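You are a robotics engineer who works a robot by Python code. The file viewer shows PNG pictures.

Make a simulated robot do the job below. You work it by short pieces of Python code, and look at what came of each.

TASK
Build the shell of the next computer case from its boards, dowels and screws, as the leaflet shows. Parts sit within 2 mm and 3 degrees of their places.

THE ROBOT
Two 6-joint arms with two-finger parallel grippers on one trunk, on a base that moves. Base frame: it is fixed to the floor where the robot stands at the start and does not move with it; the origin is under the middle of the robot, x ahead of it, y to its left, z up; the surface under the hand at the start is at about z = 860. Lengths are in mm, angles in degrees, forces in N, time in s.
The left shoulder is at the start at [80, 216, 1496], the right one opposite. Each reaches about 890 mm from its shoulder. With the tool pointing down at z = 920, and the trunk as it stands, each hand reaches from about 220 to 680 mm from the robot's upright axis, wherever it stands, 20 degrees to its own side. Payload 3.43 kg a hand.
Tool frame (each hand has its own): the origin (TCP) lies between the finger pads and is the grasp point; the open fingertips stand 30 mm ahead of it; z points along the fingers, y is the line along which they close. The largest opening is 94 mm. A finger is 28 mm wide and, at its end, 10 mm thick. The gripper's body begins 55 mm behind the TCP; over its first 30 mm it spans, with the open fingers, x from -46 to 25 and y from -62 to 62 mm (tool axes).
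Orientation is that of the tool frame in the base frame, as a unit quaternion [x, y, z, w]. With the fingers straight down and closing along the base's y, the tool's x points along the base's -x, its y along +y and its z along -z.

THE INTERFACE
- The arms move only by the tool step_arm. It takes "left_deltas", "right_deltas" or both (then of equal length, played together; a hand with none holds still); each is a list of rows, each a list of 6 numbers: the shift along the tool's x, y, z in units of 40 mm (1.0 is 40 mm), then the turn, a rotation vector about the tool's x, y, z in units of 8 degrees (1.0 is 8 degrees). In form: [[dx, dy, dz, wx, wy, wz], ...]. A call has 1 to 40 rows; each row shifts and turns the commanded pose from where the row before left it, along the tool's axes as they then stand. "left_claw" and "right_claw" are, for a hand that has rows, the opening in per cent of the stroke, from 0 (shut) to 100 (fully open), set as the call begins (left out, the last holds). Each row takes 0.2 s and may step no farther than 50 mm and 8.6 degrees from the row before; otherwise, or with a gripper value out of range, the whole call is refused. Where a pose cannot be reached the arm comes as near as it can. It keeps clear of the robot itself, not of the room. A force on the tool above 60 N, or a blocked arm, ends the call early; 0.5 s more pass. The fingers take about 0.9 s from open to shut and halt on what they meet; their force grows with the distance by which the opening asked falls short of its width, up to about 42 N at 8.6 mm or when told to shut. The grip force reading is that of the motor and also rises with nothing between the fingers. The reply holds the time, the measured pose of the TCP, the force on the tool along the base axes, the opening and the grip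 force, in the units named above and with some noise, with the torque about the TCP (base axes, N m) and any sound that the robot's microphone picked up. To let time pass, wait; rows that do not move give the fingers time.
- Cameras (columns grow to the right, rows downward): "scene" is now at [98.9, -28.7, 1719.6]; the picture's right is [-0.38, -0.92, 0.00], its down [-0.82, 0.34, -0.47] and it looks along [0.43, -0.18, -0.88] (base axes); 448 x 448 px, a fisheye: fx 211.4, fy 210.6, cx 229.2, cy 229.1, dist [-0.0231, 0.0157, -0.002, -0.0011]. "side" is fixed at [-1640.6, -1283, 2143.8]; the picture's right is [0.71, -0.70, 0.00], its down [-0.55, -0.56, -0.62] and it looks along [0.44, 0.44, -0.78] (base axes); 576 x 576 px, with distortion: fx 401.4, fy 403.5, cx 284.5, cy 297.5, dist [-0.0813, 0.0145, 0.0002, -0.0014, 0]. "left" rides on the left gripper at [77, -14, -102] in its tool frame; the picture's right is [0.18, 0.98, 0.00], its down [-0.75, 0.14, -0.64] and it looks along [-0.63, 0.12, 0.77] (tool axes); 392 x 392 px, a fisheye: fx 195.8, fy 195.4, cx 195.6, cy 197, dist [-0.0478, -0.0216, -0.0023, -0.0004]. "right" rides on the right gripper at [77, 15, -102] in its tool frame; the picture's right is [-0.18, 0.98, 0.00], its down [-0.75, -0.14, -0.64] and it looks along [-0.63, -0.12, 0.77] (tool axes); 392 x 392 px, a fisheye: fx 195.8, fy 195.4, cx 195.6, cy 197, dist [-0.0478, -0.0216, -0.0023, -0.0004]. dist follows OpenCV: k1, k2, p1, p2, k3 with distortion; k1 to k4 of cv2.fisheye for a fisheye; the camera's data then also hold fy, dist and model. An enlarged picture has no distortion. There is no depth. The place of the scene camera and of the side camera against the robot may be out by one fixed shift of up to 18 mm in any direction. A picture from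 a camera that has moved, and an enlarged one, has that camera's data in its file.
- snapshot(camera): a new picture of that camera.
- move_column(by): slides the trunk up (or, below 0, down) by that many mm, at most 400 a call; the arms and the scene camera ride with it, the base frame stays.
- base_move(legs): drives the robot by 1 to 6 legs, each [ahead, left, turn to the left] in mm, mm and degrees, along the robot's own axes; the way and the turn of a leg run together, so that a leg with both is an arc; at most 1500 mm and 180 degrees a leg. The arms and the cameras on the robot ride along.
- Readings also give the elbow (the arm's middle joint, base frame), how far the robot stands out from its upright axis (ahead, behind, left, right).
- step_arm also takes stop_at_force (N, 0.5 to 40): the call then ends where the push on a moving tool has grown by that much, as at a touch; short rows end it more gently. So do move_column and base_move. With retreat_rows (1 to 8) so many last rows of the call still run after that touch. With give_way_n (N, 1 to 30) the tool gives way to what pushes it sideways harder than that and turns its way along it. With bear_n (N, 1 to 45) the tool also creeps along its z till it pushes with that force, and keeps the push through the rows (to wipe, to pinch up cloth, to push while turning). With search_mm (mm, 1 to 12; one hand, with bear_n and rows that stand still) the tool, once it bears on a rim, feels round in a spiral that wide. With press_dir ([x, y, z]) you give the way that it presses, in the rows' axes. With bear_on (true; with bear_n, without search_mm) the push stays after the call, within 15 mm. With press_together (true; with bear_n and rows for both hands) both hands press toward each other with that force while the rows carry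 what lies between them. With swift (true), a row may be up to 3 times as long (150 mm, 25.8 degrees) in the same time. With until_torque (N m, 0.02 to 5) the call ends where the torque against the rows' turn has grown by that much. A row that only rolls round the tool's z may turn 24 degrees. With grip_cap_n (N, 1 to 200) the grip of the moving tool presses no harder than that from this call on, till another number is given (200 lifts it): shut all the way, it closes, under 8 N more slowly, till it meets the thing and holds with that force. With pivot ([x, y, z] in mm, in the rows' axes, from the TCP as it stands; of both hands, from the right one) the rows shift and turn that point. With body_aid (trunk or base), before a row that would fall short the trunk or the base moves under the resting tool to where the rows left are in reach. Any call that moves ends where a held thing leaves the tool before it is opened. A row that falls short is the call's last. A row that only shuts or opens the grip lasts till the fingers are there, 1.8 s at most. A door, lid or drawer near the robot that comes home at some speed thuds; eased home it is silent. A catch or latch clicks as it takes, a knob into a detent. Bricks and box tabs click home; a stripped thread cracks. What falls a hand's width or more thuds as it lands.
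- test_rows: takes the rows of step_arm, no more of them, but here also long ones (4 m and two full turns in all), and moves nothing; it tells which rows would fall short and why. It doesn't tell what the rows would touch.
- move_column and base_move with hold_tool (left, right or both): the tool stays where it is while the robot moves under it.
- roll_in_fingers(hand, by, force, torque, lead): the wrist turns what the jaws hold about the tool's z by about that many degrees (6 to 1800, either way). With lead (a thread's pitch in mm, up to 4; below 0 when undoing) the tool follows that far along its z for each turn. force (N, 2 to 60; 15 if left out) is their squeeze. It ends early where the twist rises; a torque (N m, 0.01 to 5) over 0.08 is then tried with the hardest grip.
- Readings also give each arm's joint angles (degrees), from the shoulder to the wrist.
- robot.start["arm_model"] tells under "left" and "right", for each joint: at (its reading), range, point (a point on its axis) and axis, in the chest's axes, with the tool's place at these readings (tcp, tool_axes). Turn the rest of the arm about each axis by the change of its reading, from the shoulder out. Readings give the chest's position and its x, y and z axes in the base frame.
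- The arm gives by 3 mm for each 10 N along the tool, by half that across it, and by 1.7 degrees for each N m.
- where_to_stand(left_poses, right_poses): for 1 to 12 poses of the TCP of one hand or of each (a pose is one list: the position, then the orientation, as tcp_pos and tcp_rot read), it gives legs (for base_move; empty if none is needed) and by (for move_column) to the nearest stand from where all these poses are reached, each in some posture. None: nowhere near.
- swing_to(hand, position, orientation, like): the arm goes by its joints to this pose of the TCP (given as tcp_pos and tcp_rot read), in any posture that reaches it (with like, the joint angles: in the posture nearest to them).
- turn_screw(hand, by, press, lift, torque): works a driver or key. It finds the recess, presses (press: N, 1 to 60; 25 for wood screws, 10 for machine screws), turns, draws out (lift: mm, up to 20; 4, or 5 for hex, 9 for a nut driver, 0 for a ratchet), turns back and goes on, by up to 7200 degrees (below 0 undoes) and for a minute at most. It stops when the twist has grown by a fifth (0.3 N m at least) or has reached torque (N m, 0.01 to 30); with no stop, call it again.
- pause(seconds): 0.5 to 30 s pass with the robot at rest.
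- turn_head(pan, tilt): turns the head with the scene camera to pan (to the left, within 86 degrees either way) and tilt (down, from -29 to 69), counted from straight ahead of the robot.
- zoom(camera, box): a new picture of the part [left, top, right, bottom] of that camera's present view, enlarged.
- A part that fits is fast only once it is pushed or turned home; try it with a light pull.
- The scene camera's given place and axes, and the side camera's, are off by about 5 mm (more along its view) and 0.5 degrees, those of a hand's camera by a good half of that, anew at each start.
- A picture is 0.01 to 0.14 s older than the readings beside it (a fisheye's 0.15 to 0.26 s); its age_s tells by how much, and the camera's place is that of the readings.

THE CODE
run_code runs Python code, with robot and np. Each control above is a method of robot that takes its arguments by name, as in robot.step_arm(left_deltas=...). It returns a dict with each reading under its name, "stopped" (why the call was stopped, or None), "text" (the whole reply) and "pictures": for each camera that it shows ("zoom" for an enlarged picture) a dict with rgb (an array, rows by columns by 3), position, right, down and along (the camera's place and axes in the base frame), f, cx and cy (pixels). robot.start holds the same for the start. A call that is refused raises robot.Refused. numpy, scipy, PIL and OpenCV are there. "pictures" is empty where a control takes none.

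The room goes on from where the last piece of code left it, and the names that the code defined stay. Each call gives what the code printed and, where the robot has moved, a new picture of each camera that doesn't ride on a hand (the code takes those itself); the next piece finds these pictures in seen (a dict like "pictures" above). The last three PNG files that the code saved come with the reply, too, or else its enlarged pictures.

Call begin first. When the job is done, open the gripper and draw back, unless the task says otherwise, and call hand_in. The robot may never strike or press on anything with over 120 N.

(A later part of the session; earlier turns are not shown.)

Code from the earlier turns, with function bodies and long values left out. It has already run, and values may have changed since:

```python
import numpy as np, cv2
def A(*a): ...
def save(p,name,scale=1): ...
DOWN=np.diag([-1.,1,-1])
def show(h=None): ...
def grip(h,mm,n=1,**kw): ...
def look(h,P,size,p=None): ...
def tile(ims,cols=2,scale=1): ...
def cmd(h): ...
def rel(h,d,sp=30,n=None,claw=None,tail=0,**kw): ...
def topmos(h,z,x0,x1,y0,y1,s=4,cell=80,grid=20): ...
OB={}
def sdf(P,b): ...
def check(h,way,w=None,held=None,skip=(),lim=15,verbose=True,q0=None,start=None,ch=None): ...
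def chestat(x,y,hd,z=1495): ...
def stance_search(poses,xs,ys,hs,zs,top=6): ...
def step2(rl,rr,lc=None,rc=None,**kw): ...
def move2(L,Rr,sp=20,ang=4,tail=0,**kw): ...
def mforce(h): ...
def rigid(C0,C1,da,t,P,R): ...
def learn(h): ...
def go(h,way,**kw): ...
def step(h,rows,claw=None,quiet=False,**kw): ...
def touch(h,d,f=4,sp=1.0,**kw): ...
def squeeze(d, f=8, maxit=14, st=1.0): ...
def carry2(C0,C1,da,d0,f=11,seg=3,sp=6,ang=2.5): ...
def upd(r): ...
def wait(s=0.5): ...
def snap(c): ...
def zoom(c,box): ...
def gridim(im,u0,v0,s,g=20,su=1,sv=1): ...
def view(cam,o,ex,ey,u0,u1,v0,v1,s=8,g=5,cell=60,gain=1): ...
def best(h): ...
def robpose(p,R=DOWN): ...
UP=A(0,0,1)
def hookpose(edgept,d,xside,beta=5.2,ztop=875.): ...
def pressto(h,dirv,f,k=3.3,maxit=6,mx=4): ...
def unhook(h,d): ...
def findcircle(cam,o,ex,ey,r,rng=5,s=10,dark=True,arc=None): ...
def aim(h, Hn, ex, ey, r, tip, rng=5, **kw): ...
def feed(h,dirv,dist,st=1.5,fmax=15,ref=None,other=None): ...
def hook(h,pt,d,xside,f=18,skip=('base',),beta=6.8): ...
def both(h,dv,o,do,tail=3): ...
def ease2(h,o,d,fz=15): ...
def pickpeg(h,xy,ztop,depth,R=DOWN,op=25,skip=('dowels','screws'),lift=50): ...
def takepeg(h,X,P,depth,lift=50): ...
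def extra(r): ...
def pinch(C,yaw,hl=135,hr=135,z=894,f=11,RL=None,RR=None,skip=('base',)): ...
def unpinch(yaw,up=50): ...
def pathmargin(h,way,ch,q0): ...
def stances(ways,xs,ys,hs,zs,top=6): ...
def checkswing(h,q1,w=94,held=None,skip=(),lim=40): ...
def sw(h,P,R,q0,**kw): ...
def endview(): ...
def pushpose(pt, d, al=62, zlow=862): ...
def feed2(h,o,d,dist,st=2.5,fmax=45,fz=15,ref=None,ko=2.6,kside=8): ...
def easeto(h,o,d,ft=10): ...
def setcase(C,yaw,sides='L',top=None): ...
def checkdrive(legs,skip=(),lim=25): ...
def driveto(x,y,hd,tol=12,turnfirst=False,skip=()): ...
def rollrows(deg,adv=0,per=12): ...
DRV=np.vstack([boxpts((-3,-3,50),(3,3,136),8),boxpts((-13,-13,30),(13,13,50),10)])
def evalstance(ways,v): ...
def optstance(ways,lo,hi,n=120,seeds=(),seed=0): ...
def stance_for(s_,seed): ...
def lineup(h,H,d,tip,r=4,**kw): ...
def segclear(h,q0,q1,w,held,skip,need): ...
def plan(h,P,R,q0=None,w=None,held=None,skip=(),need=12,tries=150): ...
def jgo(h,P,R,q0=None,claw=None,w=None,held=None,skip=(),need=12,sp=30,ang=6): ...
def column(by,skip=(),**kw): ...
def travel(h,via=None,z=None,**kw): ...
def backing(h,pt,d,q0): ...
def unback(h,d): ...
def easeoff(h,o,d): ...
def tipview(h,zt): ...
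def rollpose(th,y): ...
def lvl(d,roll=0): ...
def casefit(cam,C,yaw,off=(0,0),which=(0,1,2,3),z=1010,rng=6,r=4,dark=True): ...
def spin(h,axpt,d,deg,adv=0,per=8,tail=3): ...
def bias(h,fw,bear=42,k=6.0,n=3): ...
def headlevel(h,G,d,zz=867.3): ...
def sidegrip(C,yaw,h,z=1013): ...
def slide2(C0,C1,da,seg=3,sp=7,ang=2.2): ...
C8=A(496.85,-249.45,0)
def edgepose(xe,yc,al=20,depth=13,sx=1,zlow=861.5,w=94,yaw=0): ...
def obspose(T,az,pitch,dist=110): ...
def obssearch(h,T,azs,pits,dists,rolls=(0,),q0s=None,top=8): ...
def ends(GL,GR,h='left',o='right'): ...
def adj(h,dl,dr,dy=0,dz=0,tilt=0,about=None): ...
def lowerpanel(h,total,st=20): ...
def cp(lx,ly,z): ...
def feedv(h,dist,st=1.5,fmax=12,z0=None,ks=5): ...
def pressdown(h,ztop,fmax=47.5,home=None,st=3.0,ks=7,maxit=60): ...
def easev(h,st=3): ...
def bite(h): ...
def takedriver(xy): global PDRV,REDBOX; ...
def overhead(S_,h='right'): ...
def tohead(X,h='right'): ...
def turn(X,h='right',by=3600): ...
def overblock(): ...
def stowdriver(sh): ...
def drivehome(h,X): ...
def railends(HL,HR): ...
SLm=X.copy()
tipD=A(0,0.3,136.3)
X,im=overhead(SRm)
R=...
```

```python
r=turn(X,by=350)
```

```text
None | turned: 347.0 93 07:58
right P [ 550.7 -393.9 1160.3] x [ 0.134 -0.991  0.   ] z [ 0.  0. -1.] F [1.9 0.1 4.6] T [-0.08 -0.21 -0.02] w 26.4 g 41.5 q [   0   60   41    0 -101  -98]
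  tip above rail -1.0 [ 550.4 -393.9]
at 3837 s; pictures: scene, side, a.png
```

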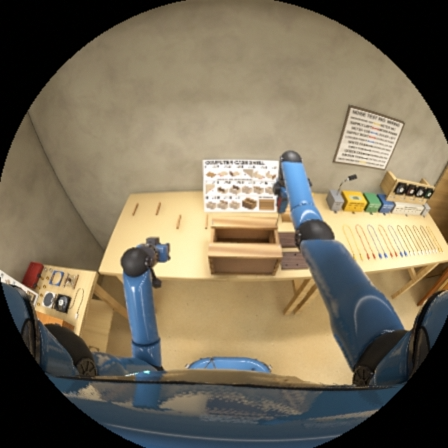

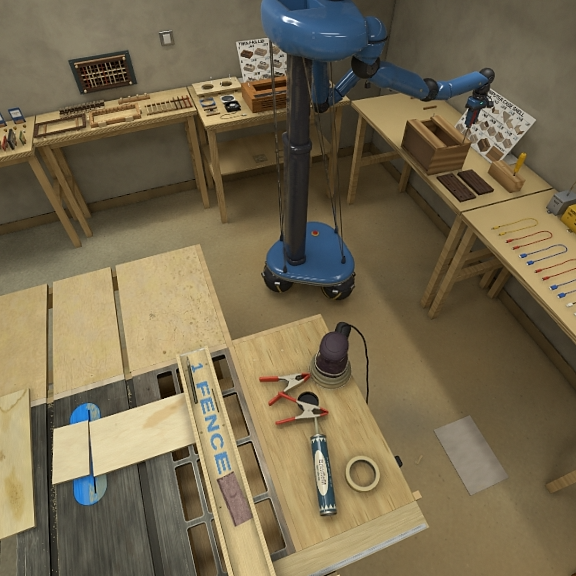

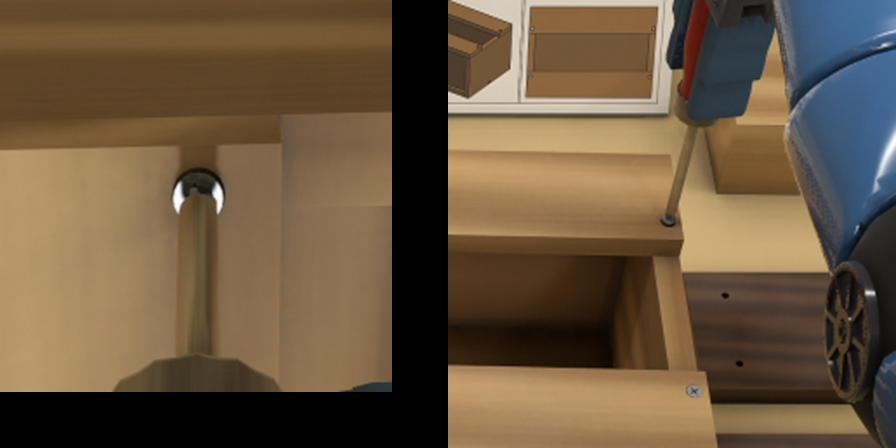

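```python
r=turn(X,by=750)
```

```text
the twist has grown | turned: 552.0 | stopped: the twist has grown 120 08:01
right P [ 551.4 -394.4 1157.3] x [ 0.042 -0.999 -0.002] z [-0.006  0.001 -1.   ] F [-3.4  0.9  7.5] T [0.11 0.38 0.01] w 27.1 g 42.0 q [   0   60   40    0 -100  -92]
  tip above rail -4.0 [ 550.3 -394.3]
at 3863 s; pictures: scene, side, a.png
```

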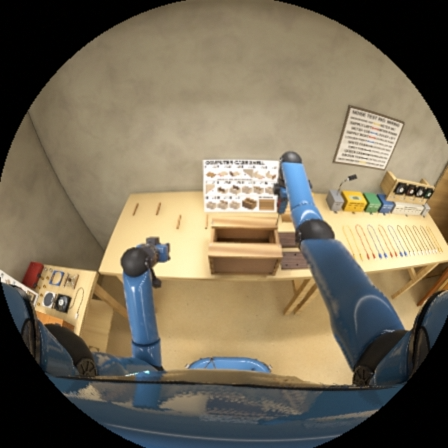

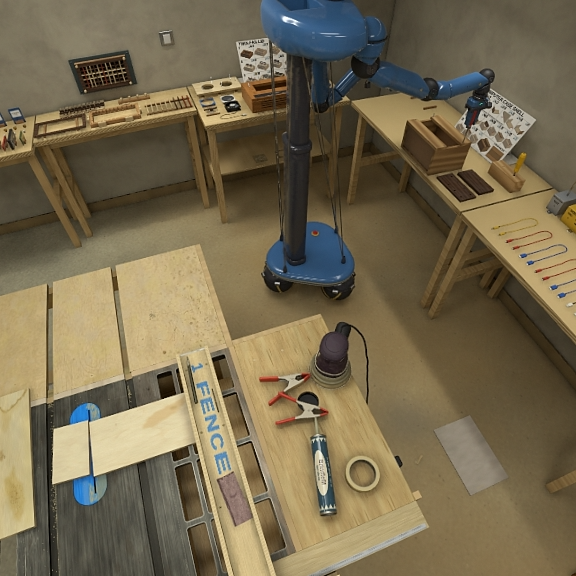

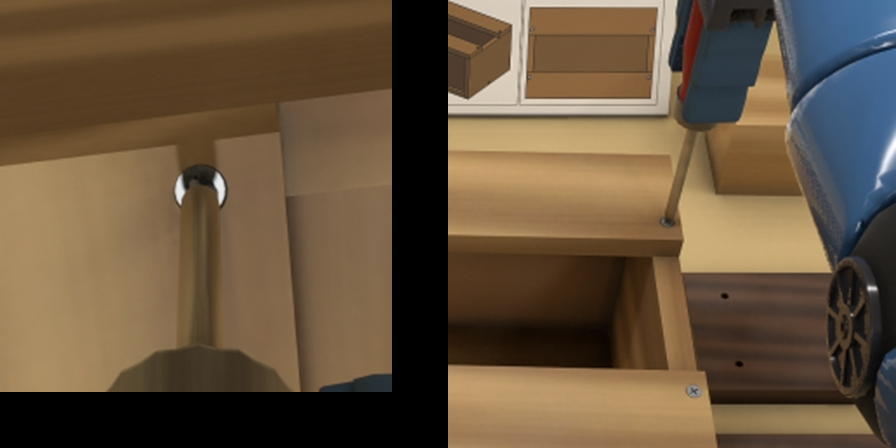

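```python
rel('right',UP*12,sp=3,tail=1); P,R=cmd('right')
go('right',[(A(P[0]+4,P[1],1195),DOWN)],held=DRV,sp=8,ang=8)
save(look('right',A(X[0],X[1],1025),24),'c.png')
go('right',[(A(P[0],P[1],1208),DOWN)],held=DRV)
driveto(SLm[0]-733,SLm[1]+216,0,tol=6)
X,im=overhead(SLm); save(im,'b.png'); print(X-SLm)
if np.hypot(*(X-SLm)[:2])<2.8:
    tohead(X); P,R=best('right')
    save(tile([view('right',P,R[:,1],R[:,2],-12,12,110,160,s=9),look('right',X,24)]),'a.png')
```

```text
right path margin 10, end [  -0.   62.   43.    0. -105.   -0.] {'held-railB': 10.4}
  right path margin 8, end [  -0.   61.   46.   -0. -107.   -0.] {}
  base [-173.4  111.6   -0.3]
  jgo right 2 pts; q [  -0.   60.   47.    0. -107.   -0.] err [-0.1  0.2 -0.9]
  hole [ 557.8 -108.6 1041.3] score 0.33 r 3.9 tool err [-0.07 -1.18 24.8 ]
[ 0.2 -0.8 16.3]
  err [ 0.8  0.8 -7. ]
  err [-1.   1.  -5.8]
at 3877 s; pictures: scene, side, c.png, b.png, a.png
```

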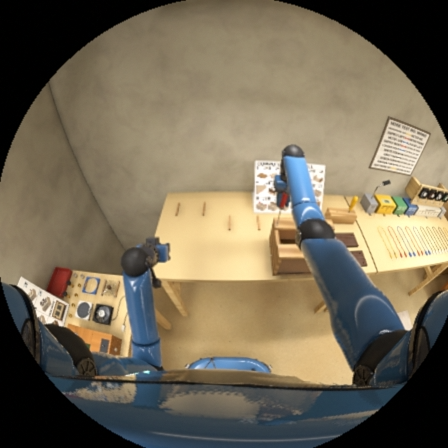

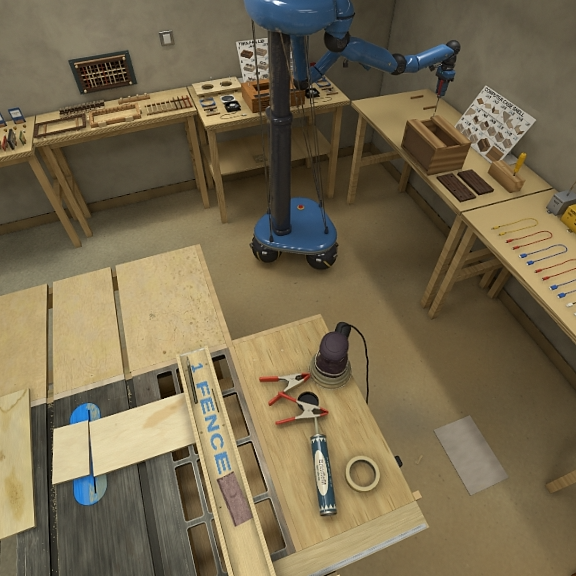

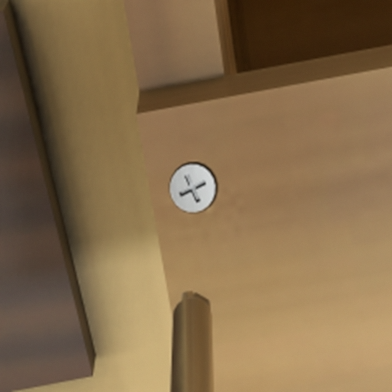

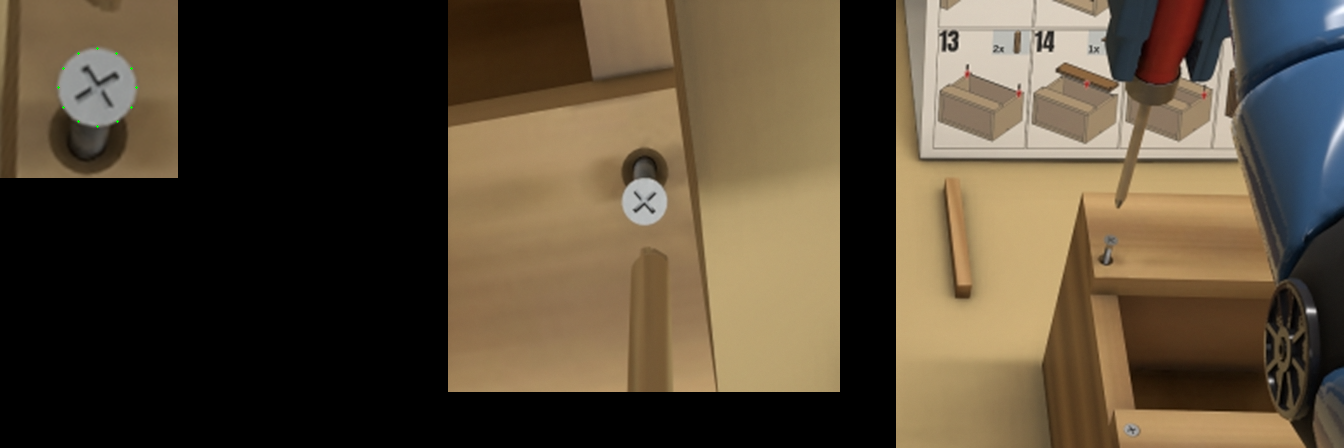

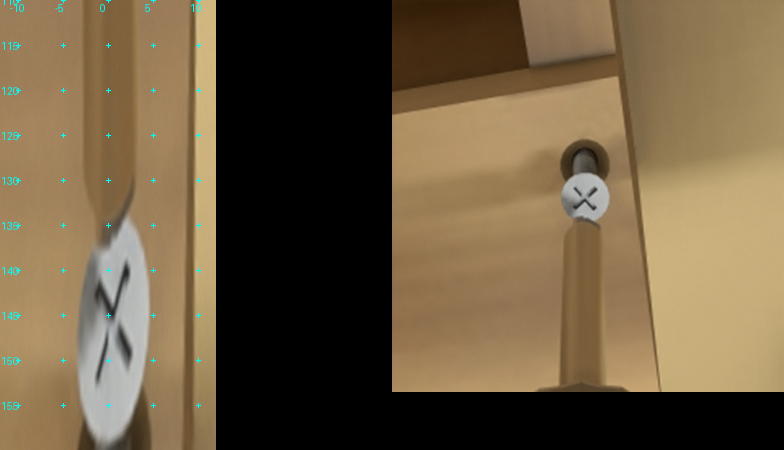

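```python
import inspect
print(X, cmd('right'), list(OB.keys()))
print(tipD)
```

```text
[ 557.84 -108.59 1041.3 ] (array([ 558.37, -108.12, 1183.55]), array([[-1., -0.,  0.],
       [-0.,  1.,  0.],
       [-0.,  0., -1.]])) ['table', 'base', 'dowels', 'screws', 'block', 'yellow', 'leaflet', 'otherbench', 'otherthings', 'sideL', 'sideR', 'battenN', 'panel1', 'battenF', 'panel2', 'railF', 'railB', 'scrBL']
[  0.    0.3 136.3]
at 3877 s; pictures: none, as the robot has not moved
```

```python
OB.pop('scrBL')
P,R=cmd('right')
rel('right',R@A(0.7,0.5,0),tail=2)
r=turn(X,by=950)
```

```text
None | turned: 870.0 239 08:06
right P [ 557.3 -109.8 1170.6] x [0.516 0.857 0.001] z [-0.003  0.003 -1.   ] F [ 0.6 -0.3  7.3] T [-0.   -0.02  0.01] w 27.1 g 41.9 q [   0   60   43    0 -102  121]
  tip above rail 9.3 [ 557.2 -109.5]
at 3935 s; pictures: scene, side, a.png
```

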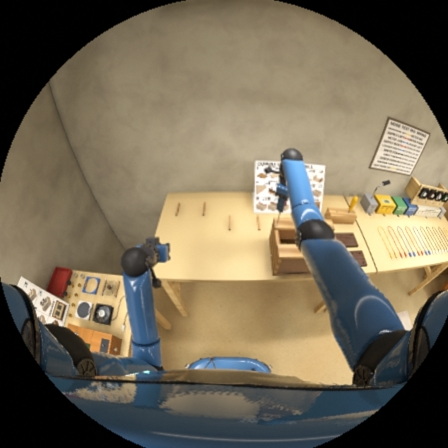

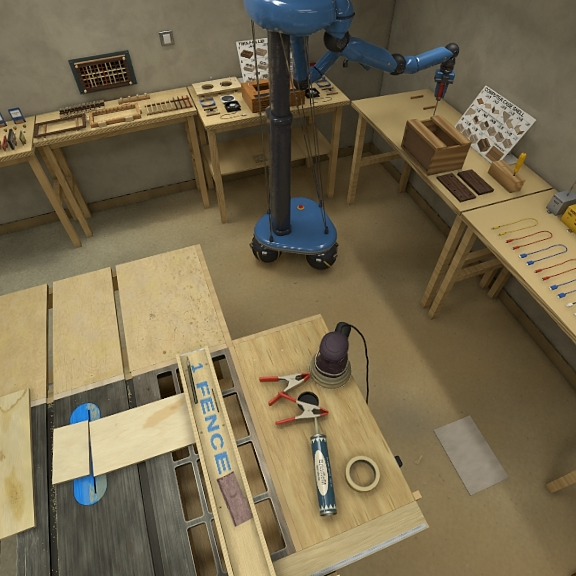

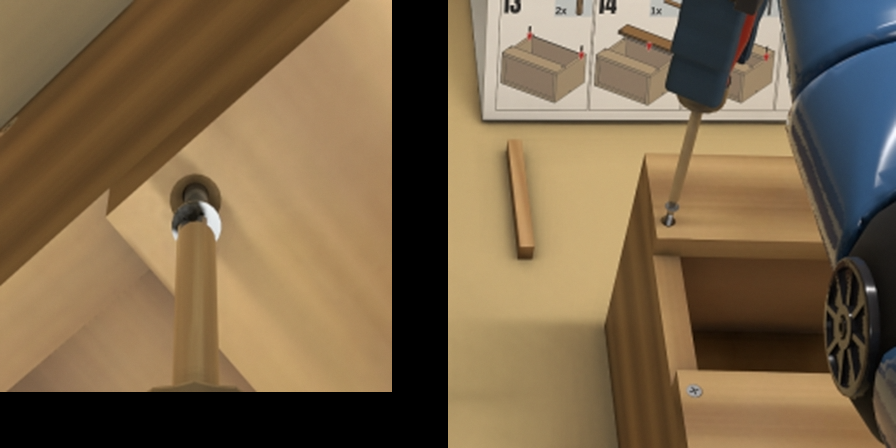

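```python
r=turn(X)
```

```text
None | turned: 1021.0 238 08:10
right P [ 556.3 -109.1 1166.5] x [0.258 0.966 0.002] z [ 0.01  -0.001 -1.   ] F [1.4 0.1 4. ] T [ 0.03 -0.15 -0.01] w 27.1 g 42.3 q [   0   58   44    0 -102  105]
  tip above rail 5.2 [ 557.9 -109.3]
at 3984 s; pictures: scene, side, a.png
```

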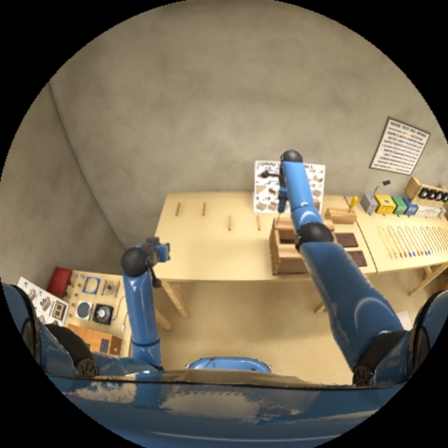

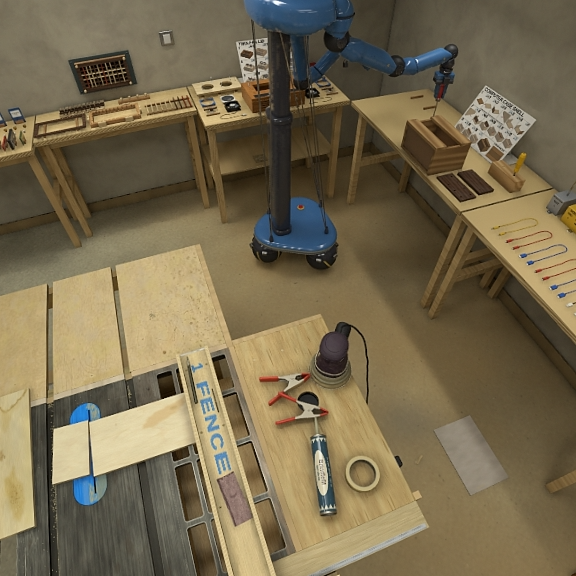

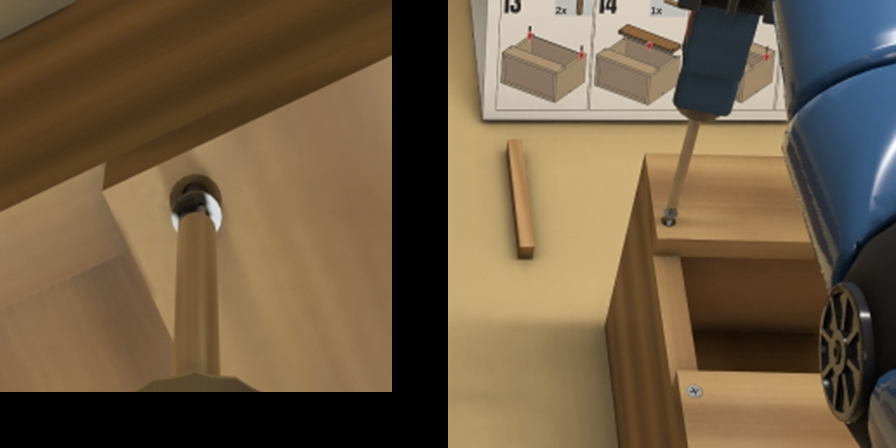

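```python
r=turn(X,by=1000)
```

```text
None | turned: 997.0 257 08:15
right P [ 556.2 -109.6 1160.7] x [ 0.12  -0.993 -0.005] z [ 0.003  0.005 -1.   ] F [0.8 0.5 5.7] T [ 0.01 -0.1   0.  ] w 27.1 g 41.1 q [   0   59   42    0 -101  -97]
  tip above rail -0.6 [ 556.3 -109. ]
at 4035 s; pictures: scene, side, a.png
```

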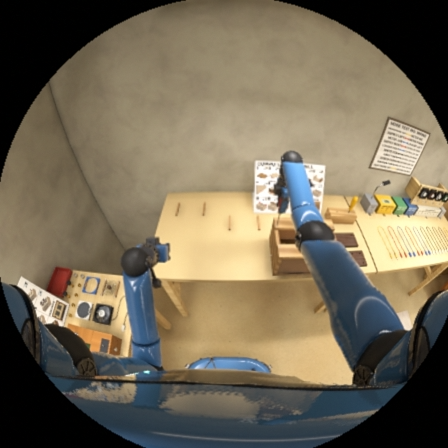

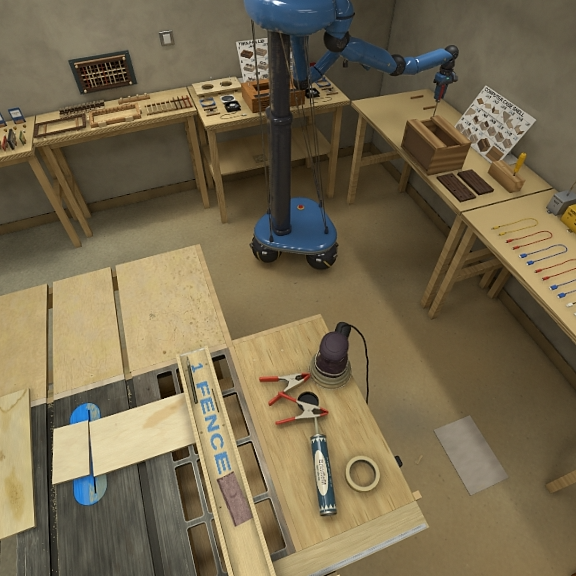

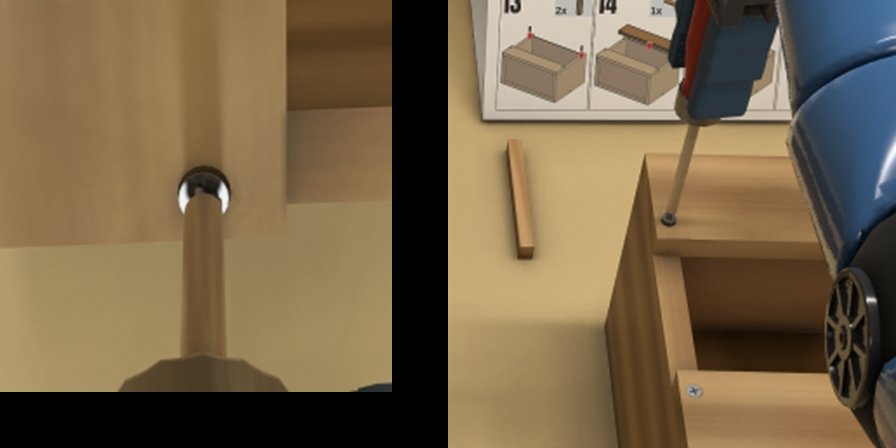

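```python
r=turn(X,by=1000)
```

```text
the twist has grown | turned: 629.0 | stopped: the twist has grown 140 08:17
right P [ 556.9 -110.8 1157.5] x [-0.888 -0.46  -0.002] z [-0.003  0.01  -1.   ] F [-3.   0.8  5.3] T [0.13 0.36 0.  ] w 27.1 g 42.2 q [   0   60   41    1 -101  -28]
  tip above rail -3.8 [ 556.4 -109.2]
at 4065 s; pictures: scene, side, a.png
```

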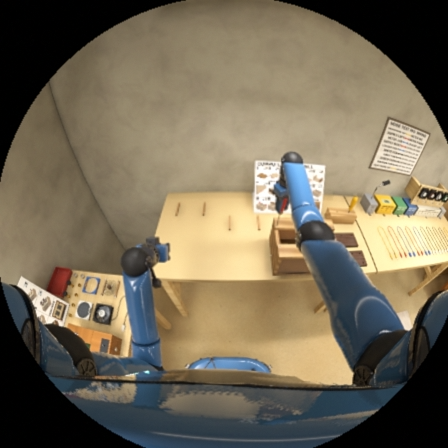

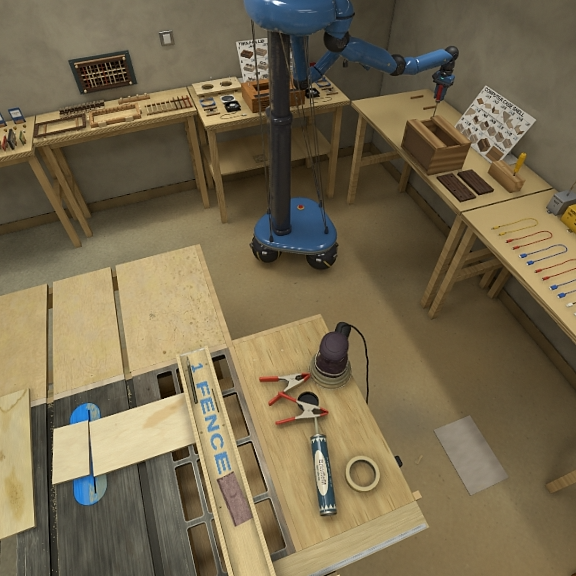

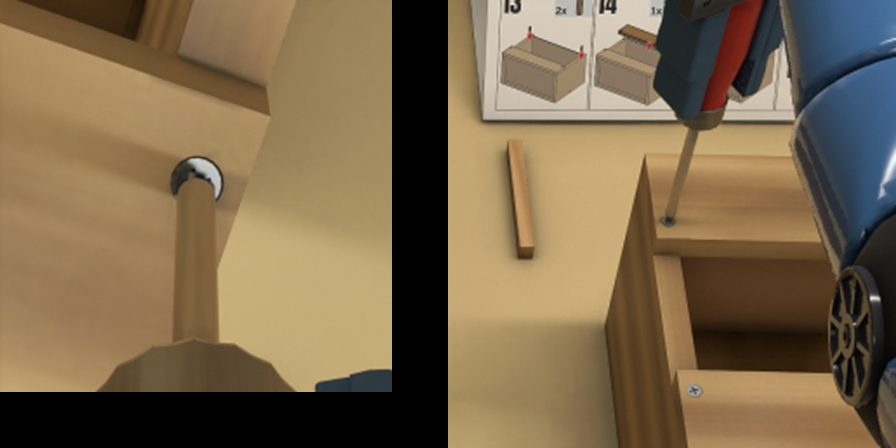

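```python
rel('right',UP*12,sp=3,tail=1); P,R=cmd('right'); go('right',[(A(P[0]+4,P[1],1195),DOWN)],held=DRV,sp=8,ang=8)
im=look('right',A(X[0],X[1],1025),24)
save(tile([im,look('scene',A(X[0],X[1],1025),80)],2),'a.png')
go('right',[(A(P[0]-4,P[1],1208),DOWN)],held=DRV); show('right')
```

```text
right path margin 10, end [   0.   61.   44.   -0. -105.   -0.] {'held-railB': 14.9}
  right path margin 6, end [   0.   60.   49.   -0. -109.   -0.] {}
right P [ 555.3 -110.2 1208. ] x [-1.    -0.001 -0.002] z [ 0.002  0.    -1.   ] F [ 0.4 -0.1 -1.2] T [-0.03 -0.01  0.  ] w 27.1 g 42.0 q [   0   60   48    0 -108    0]
at 4069 s; pictures: scene, side, a.png
```

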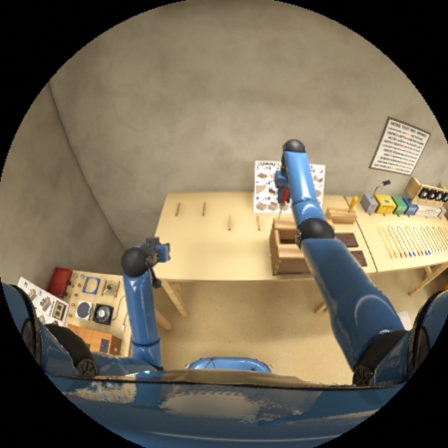

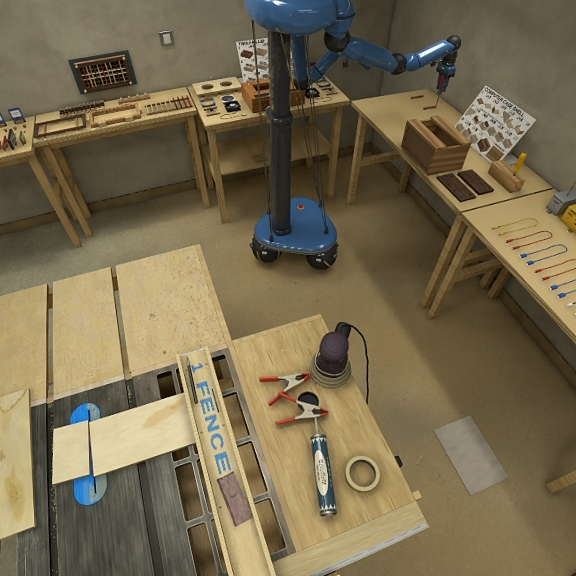

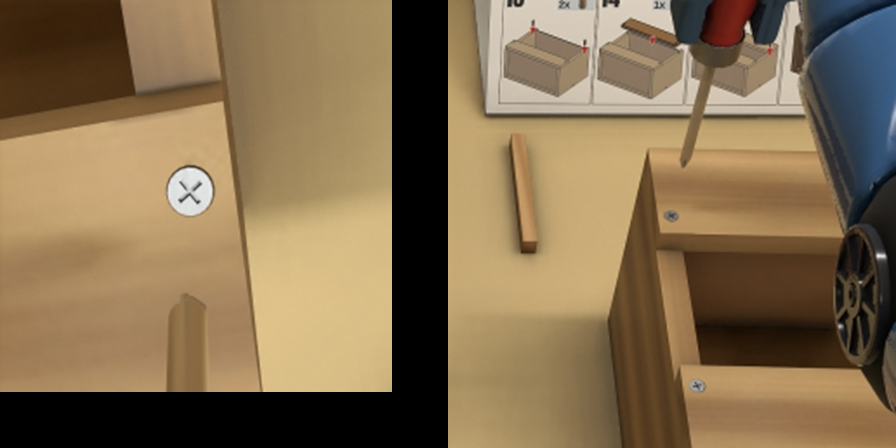

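```python
sh=overblock(); print(sh); show('right')
```

```text
jgo right 3 pts; q [ -1. -14. 139.  -1. -58.   1.] err [-0.3  0.4 -0.5]
  base [   6.  -217.9   24.8]
  jgo right 2 pts; q [  38.   37.   74.   -0. -111.   77.] err [-2.3 -1.2 -0.3]
  right path margin 7, end [  39.   45.   56.    0. -101.   75.] {}
  hole [ 754.  -531.5  931.4] score 0.26 r 5.4 tool err [-0.96 -1.85 16.15]
[-1.85 -0.96  0.  ]
right P [ 755.3 -530.8 1084.2] x [-0.001  1.    -0.003] z [ 0.001 -0.003 -1.   ] F [ 0.1  0.5 -1.8] T [-0.06  0.04 -0.01] w 27.1 g 42.4 q [  39   45   56    0 -101   76]
at 4085 s; pictures: scene, side, a.png
```

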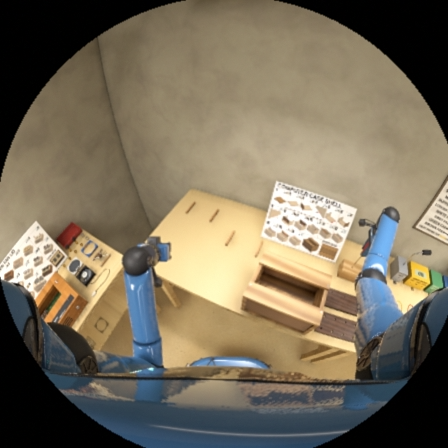

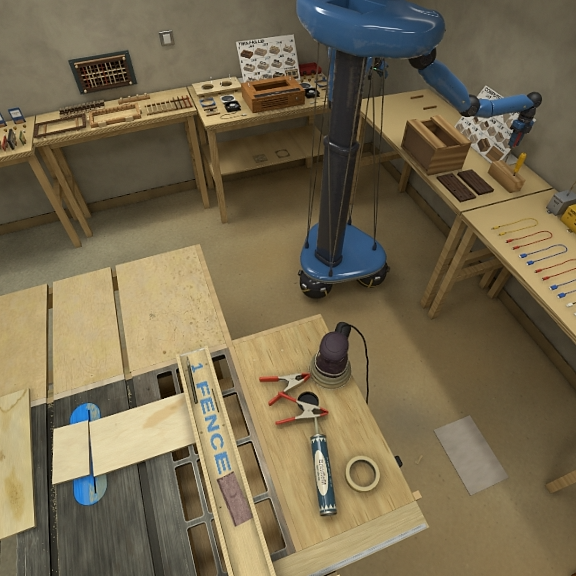

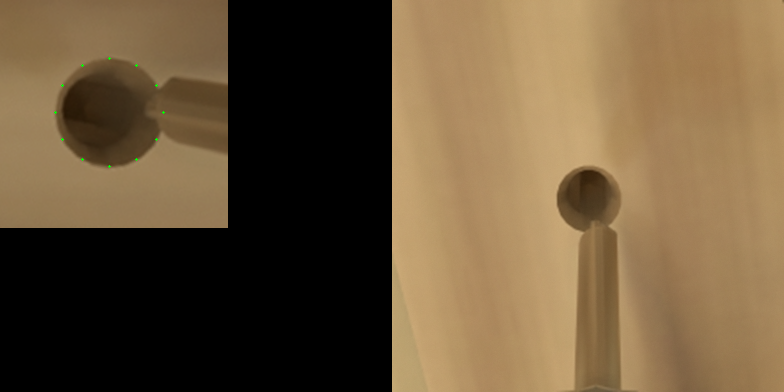

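```python
save(stowdriver(sh),'b.png'); show('right')
```

```text
[ 754.96 -532.37 1006.3 ] [-0.02 -0.45 -1.4 ]
  touch right stopped in row 10  [ 754.  -532.2 1001.4] [-0.  -1.1  0.7] 
  right path margin 4, end [  37.   27.   91.    2. -108.   78.] {'tips-red': 10.9}
  jgo right 2 pts; q [ -0.  -4. 136.  -0. -87.   0.] err [0.3 0.5 0. ]
right P [ 550.4 -203.7 1170. ] x [-0.644 -0.296 -0.705] z [ 0.641  0.293 -0.709] F [ 0.2 -0.4 -0.4] T [0.   0.   0.01] w 47.0 g 0.1 q [  0  -4 136   0 -87   0]
at 4103 s; pictures: scene, side, b.png
```

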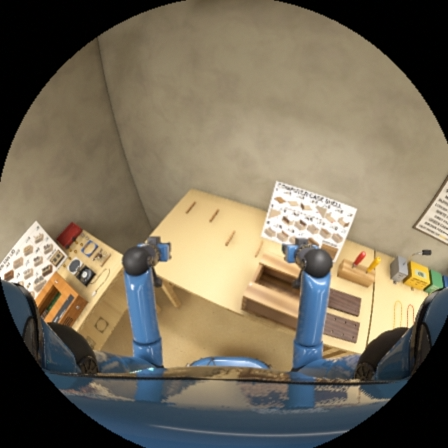

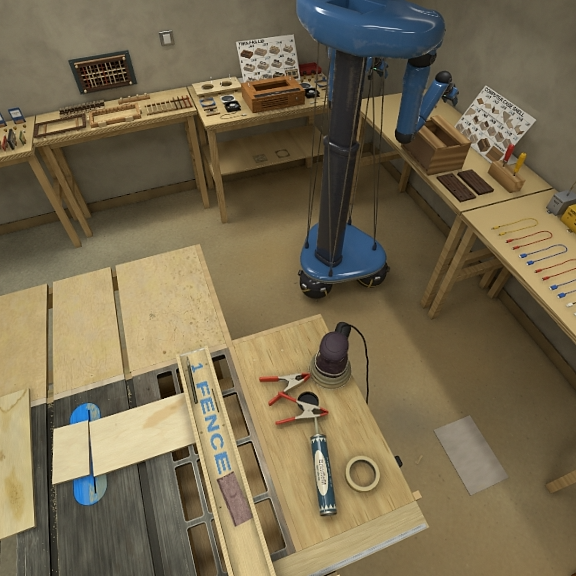

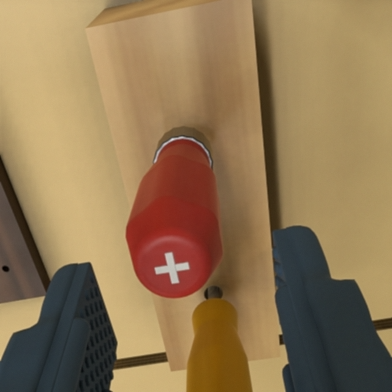

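```python
grip('right',94); grip('left',94)
driveto(-100,-250,0)
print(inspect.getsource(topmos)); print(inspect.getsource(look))
save(tile([look('scene',C8+UP*950 if len(C8)==3 else A(C8[0],C8[1],950),440),look('side',A(496,-250,950),440)],2),'a.png')
show('left'); show('right')
```

```text
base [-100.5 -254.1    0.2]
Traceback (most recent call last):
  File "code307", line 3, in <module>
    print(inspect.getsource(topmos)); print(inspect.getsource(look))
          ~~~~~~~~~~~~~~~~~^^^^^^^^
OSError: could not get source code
at 4108 s; pictures: scene, side
```

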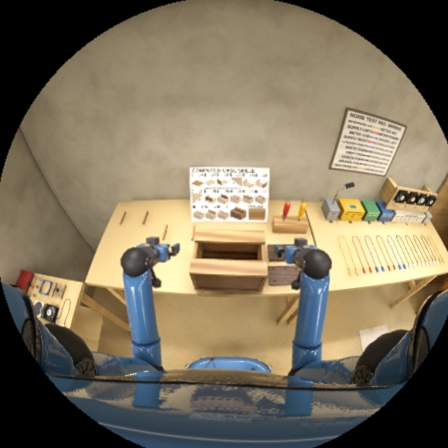

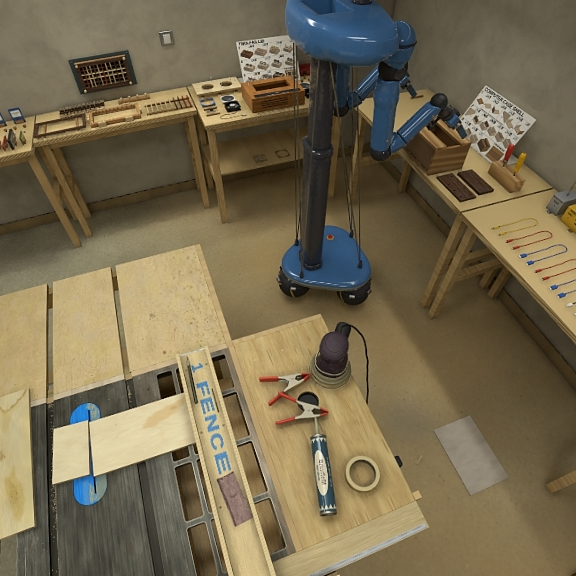

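```python
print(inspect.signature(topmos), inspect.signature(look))
save(tile([look('scene',A(496.5,-250,950),440),look('side',A(496,-250,950),440)],2),'a.png')
ims=[]
for b in ([188,164,232,198],[228,164,272,198],[188,190,232,224],[228,190,272,224]):
    cx=(b[0]+b[2])/2; cy=(b[1]+b[3])/2
    r=robot.zoom(camera='scene',box=[cx-24,cy-24,cx+24,cy+24]); ims.append(r['pictures']['zoom']['rgb'])
save(tile(ims,2),'b.png')
show('left'); show('right')
```

```text
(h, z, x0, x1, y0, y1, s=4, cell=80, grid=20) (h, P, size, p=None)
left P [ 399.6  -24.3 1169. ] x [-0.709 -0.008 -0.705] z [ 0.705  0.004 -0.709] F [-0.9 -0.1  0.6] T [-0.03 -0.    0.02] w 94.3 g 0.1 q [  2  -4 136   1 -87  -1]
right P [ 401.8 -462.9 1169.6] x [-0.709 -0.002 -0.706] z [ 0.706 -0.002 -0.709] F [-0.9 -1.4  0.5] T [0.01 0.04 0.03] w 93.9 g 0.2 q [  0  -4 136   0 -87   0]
at 4108 s; pictures: scene, side, a.png, b.png
```

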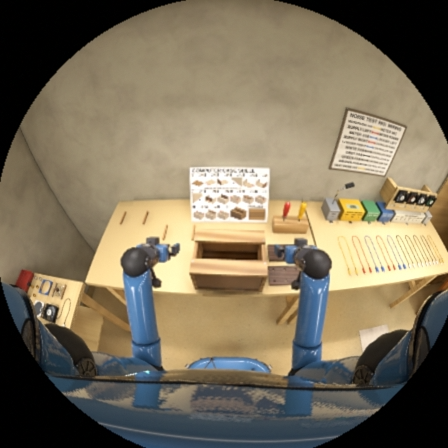

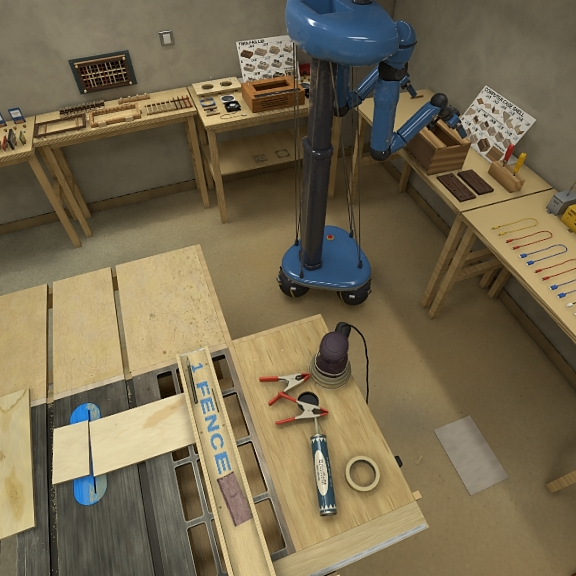

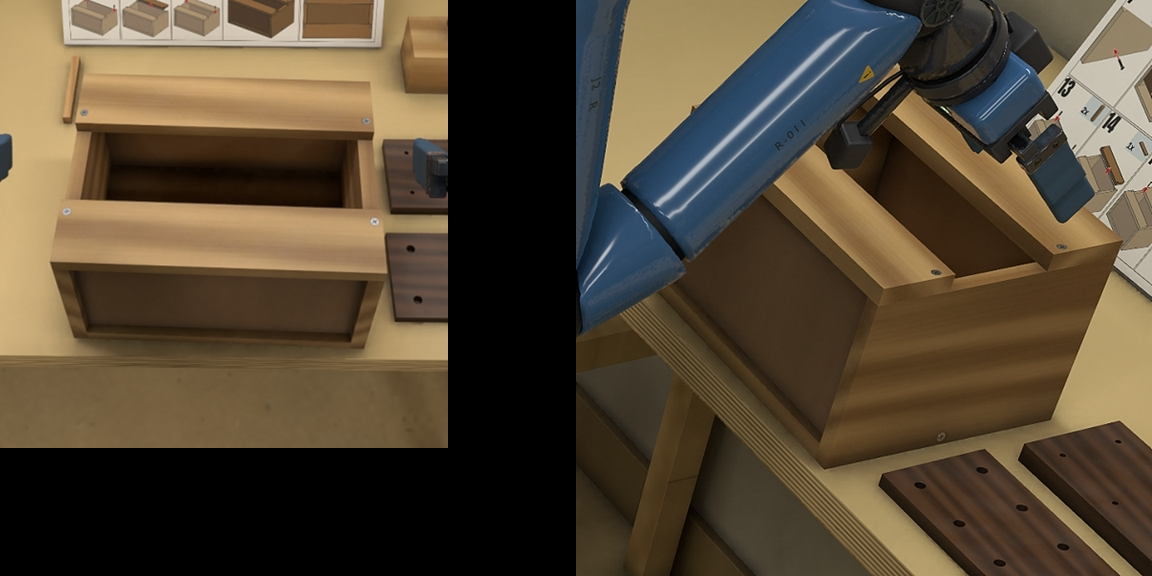

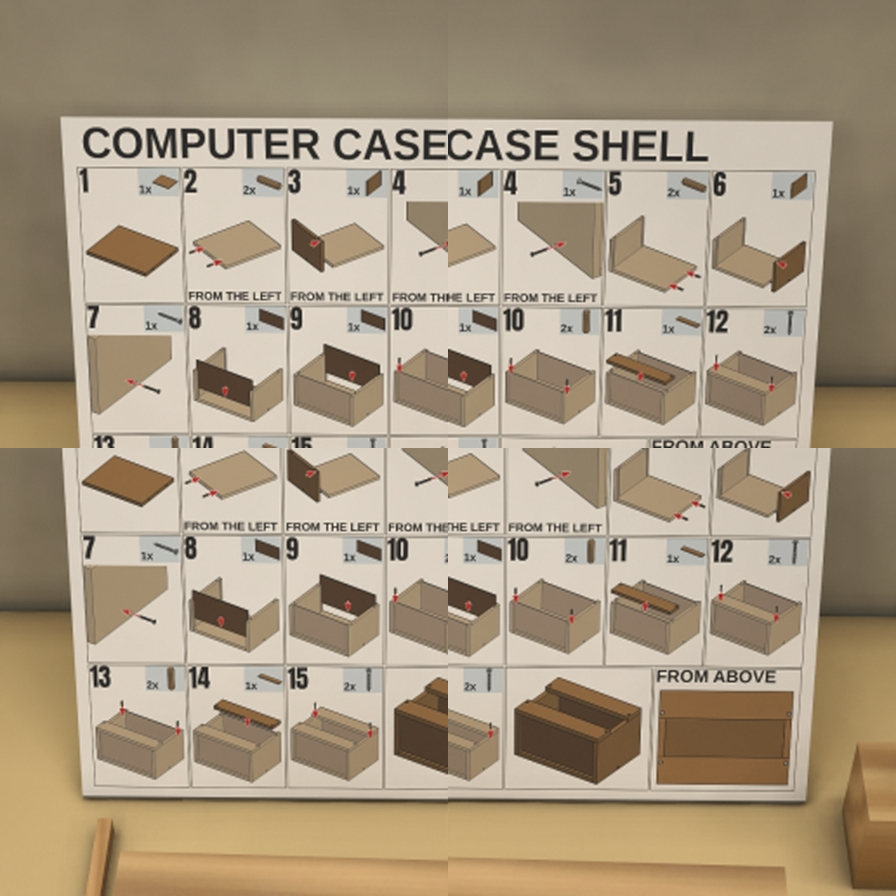

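```python
ims=[]
for P in ((415,-95,1010),(415,-405,1010),(575,-95,1020),(575,-405,1020),(395,-105,880),(395,-395,880)):
    ims.append(look('scene',A(*P),110))
save(tile(ims,3),'a.png')
save(tile([look('left',A(496,-150,950),300),look('right',A(496,-350,950),300)],2),'b.png')
save(tile([look('side',A(496,-402,880),130),look('side',A(496,-402,1010),200)],2),'c.png')
```

```text
at 4108 s; pictures: a.png, b.png, c.png
```

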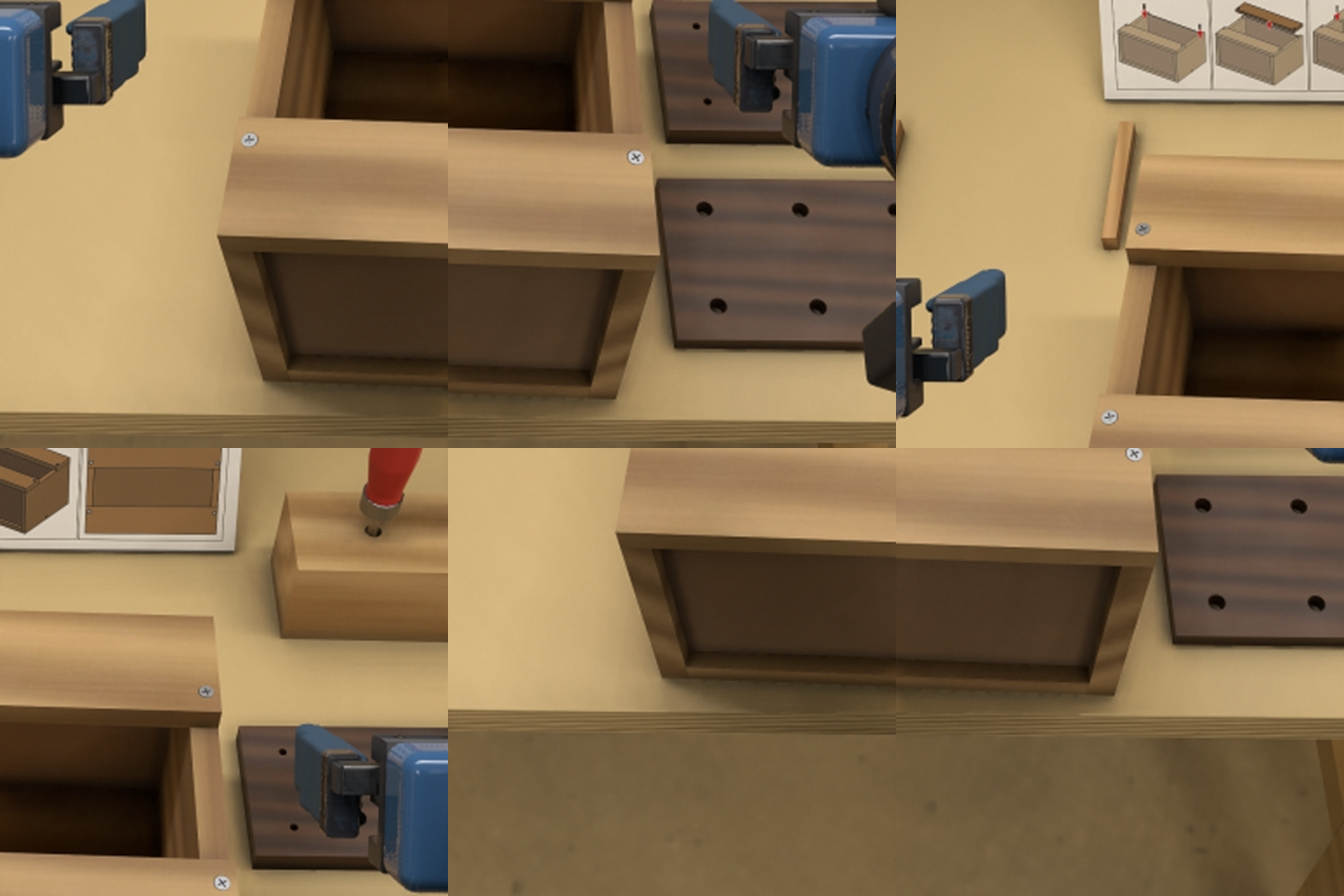

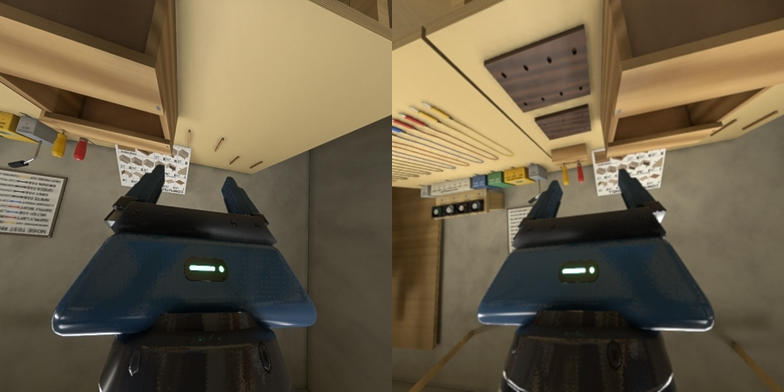

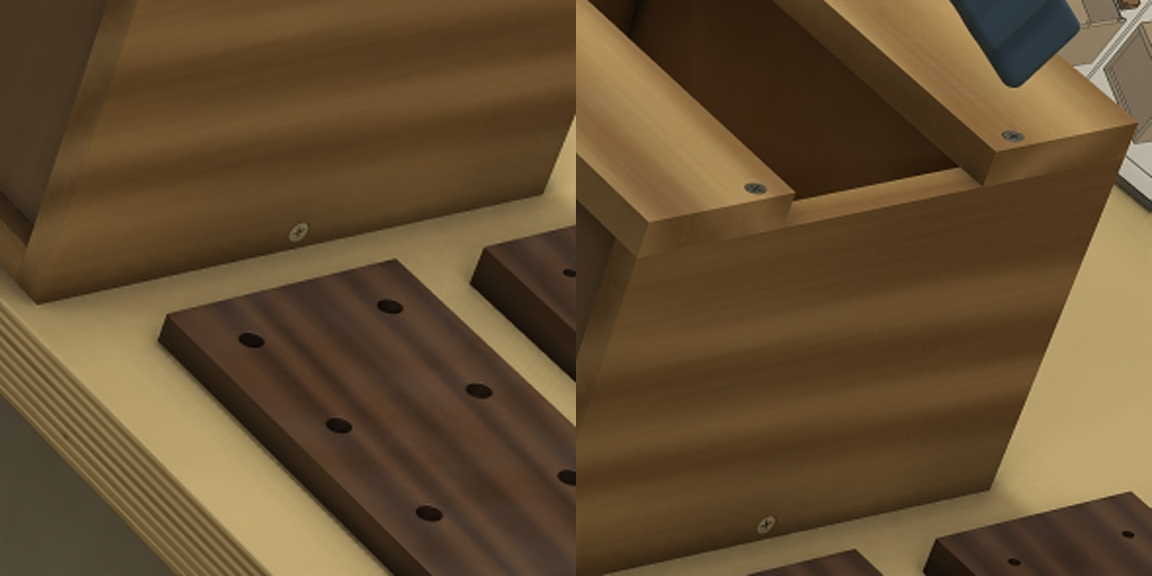

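```python
driveto(-200,-250,0); show('left'); show('right')
save(look('scene',A(520,-250,930),700),'a.png')
```

```text
base [-195.8 -243.7    0.2]
left P [ 298.4  -18.6 1172.6] x [-0.707 -0.012 -0.707] z [ 0.707  0.009 -0.707] F [-0.6  0.1  0.2] T [0.01 0.   0.  ] w 94.3 g 0.0 q [  2  -4 136   1 -87  -1]
right P [ 299.8 -456.2 1170.7] x [-0.706 -0.004 -0.709] z [ 0.709  0.002 -0.706] F [-0.8  0.1 -0.1] T [ 0.01  0.   -0.04] w 93.9 g 0.0 q [  0  -4 136   0 -87   0]
at 4111 s; pictures: scene, side, a.png
```

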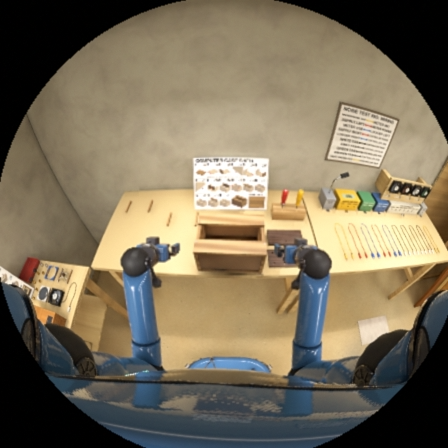

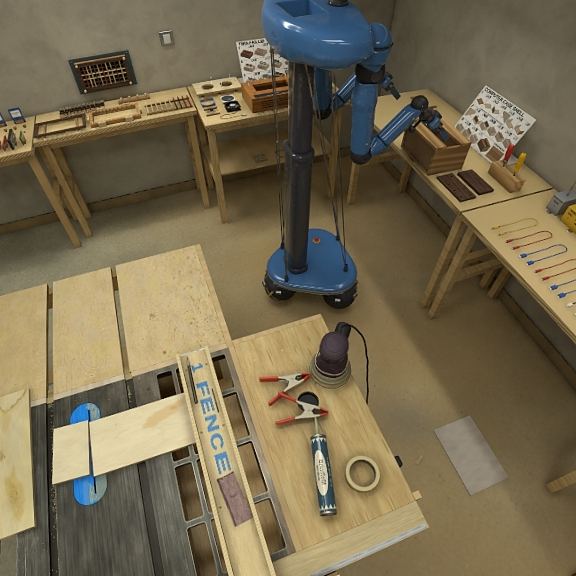

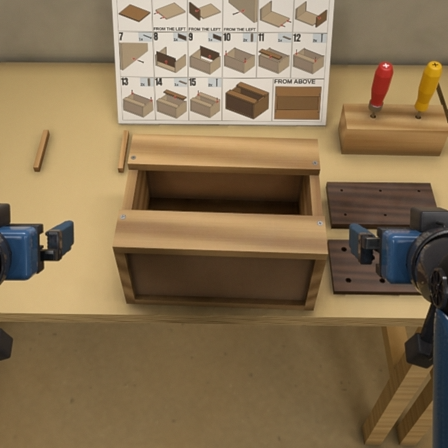

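Request:
hand_in()

```text
Handed in.
```

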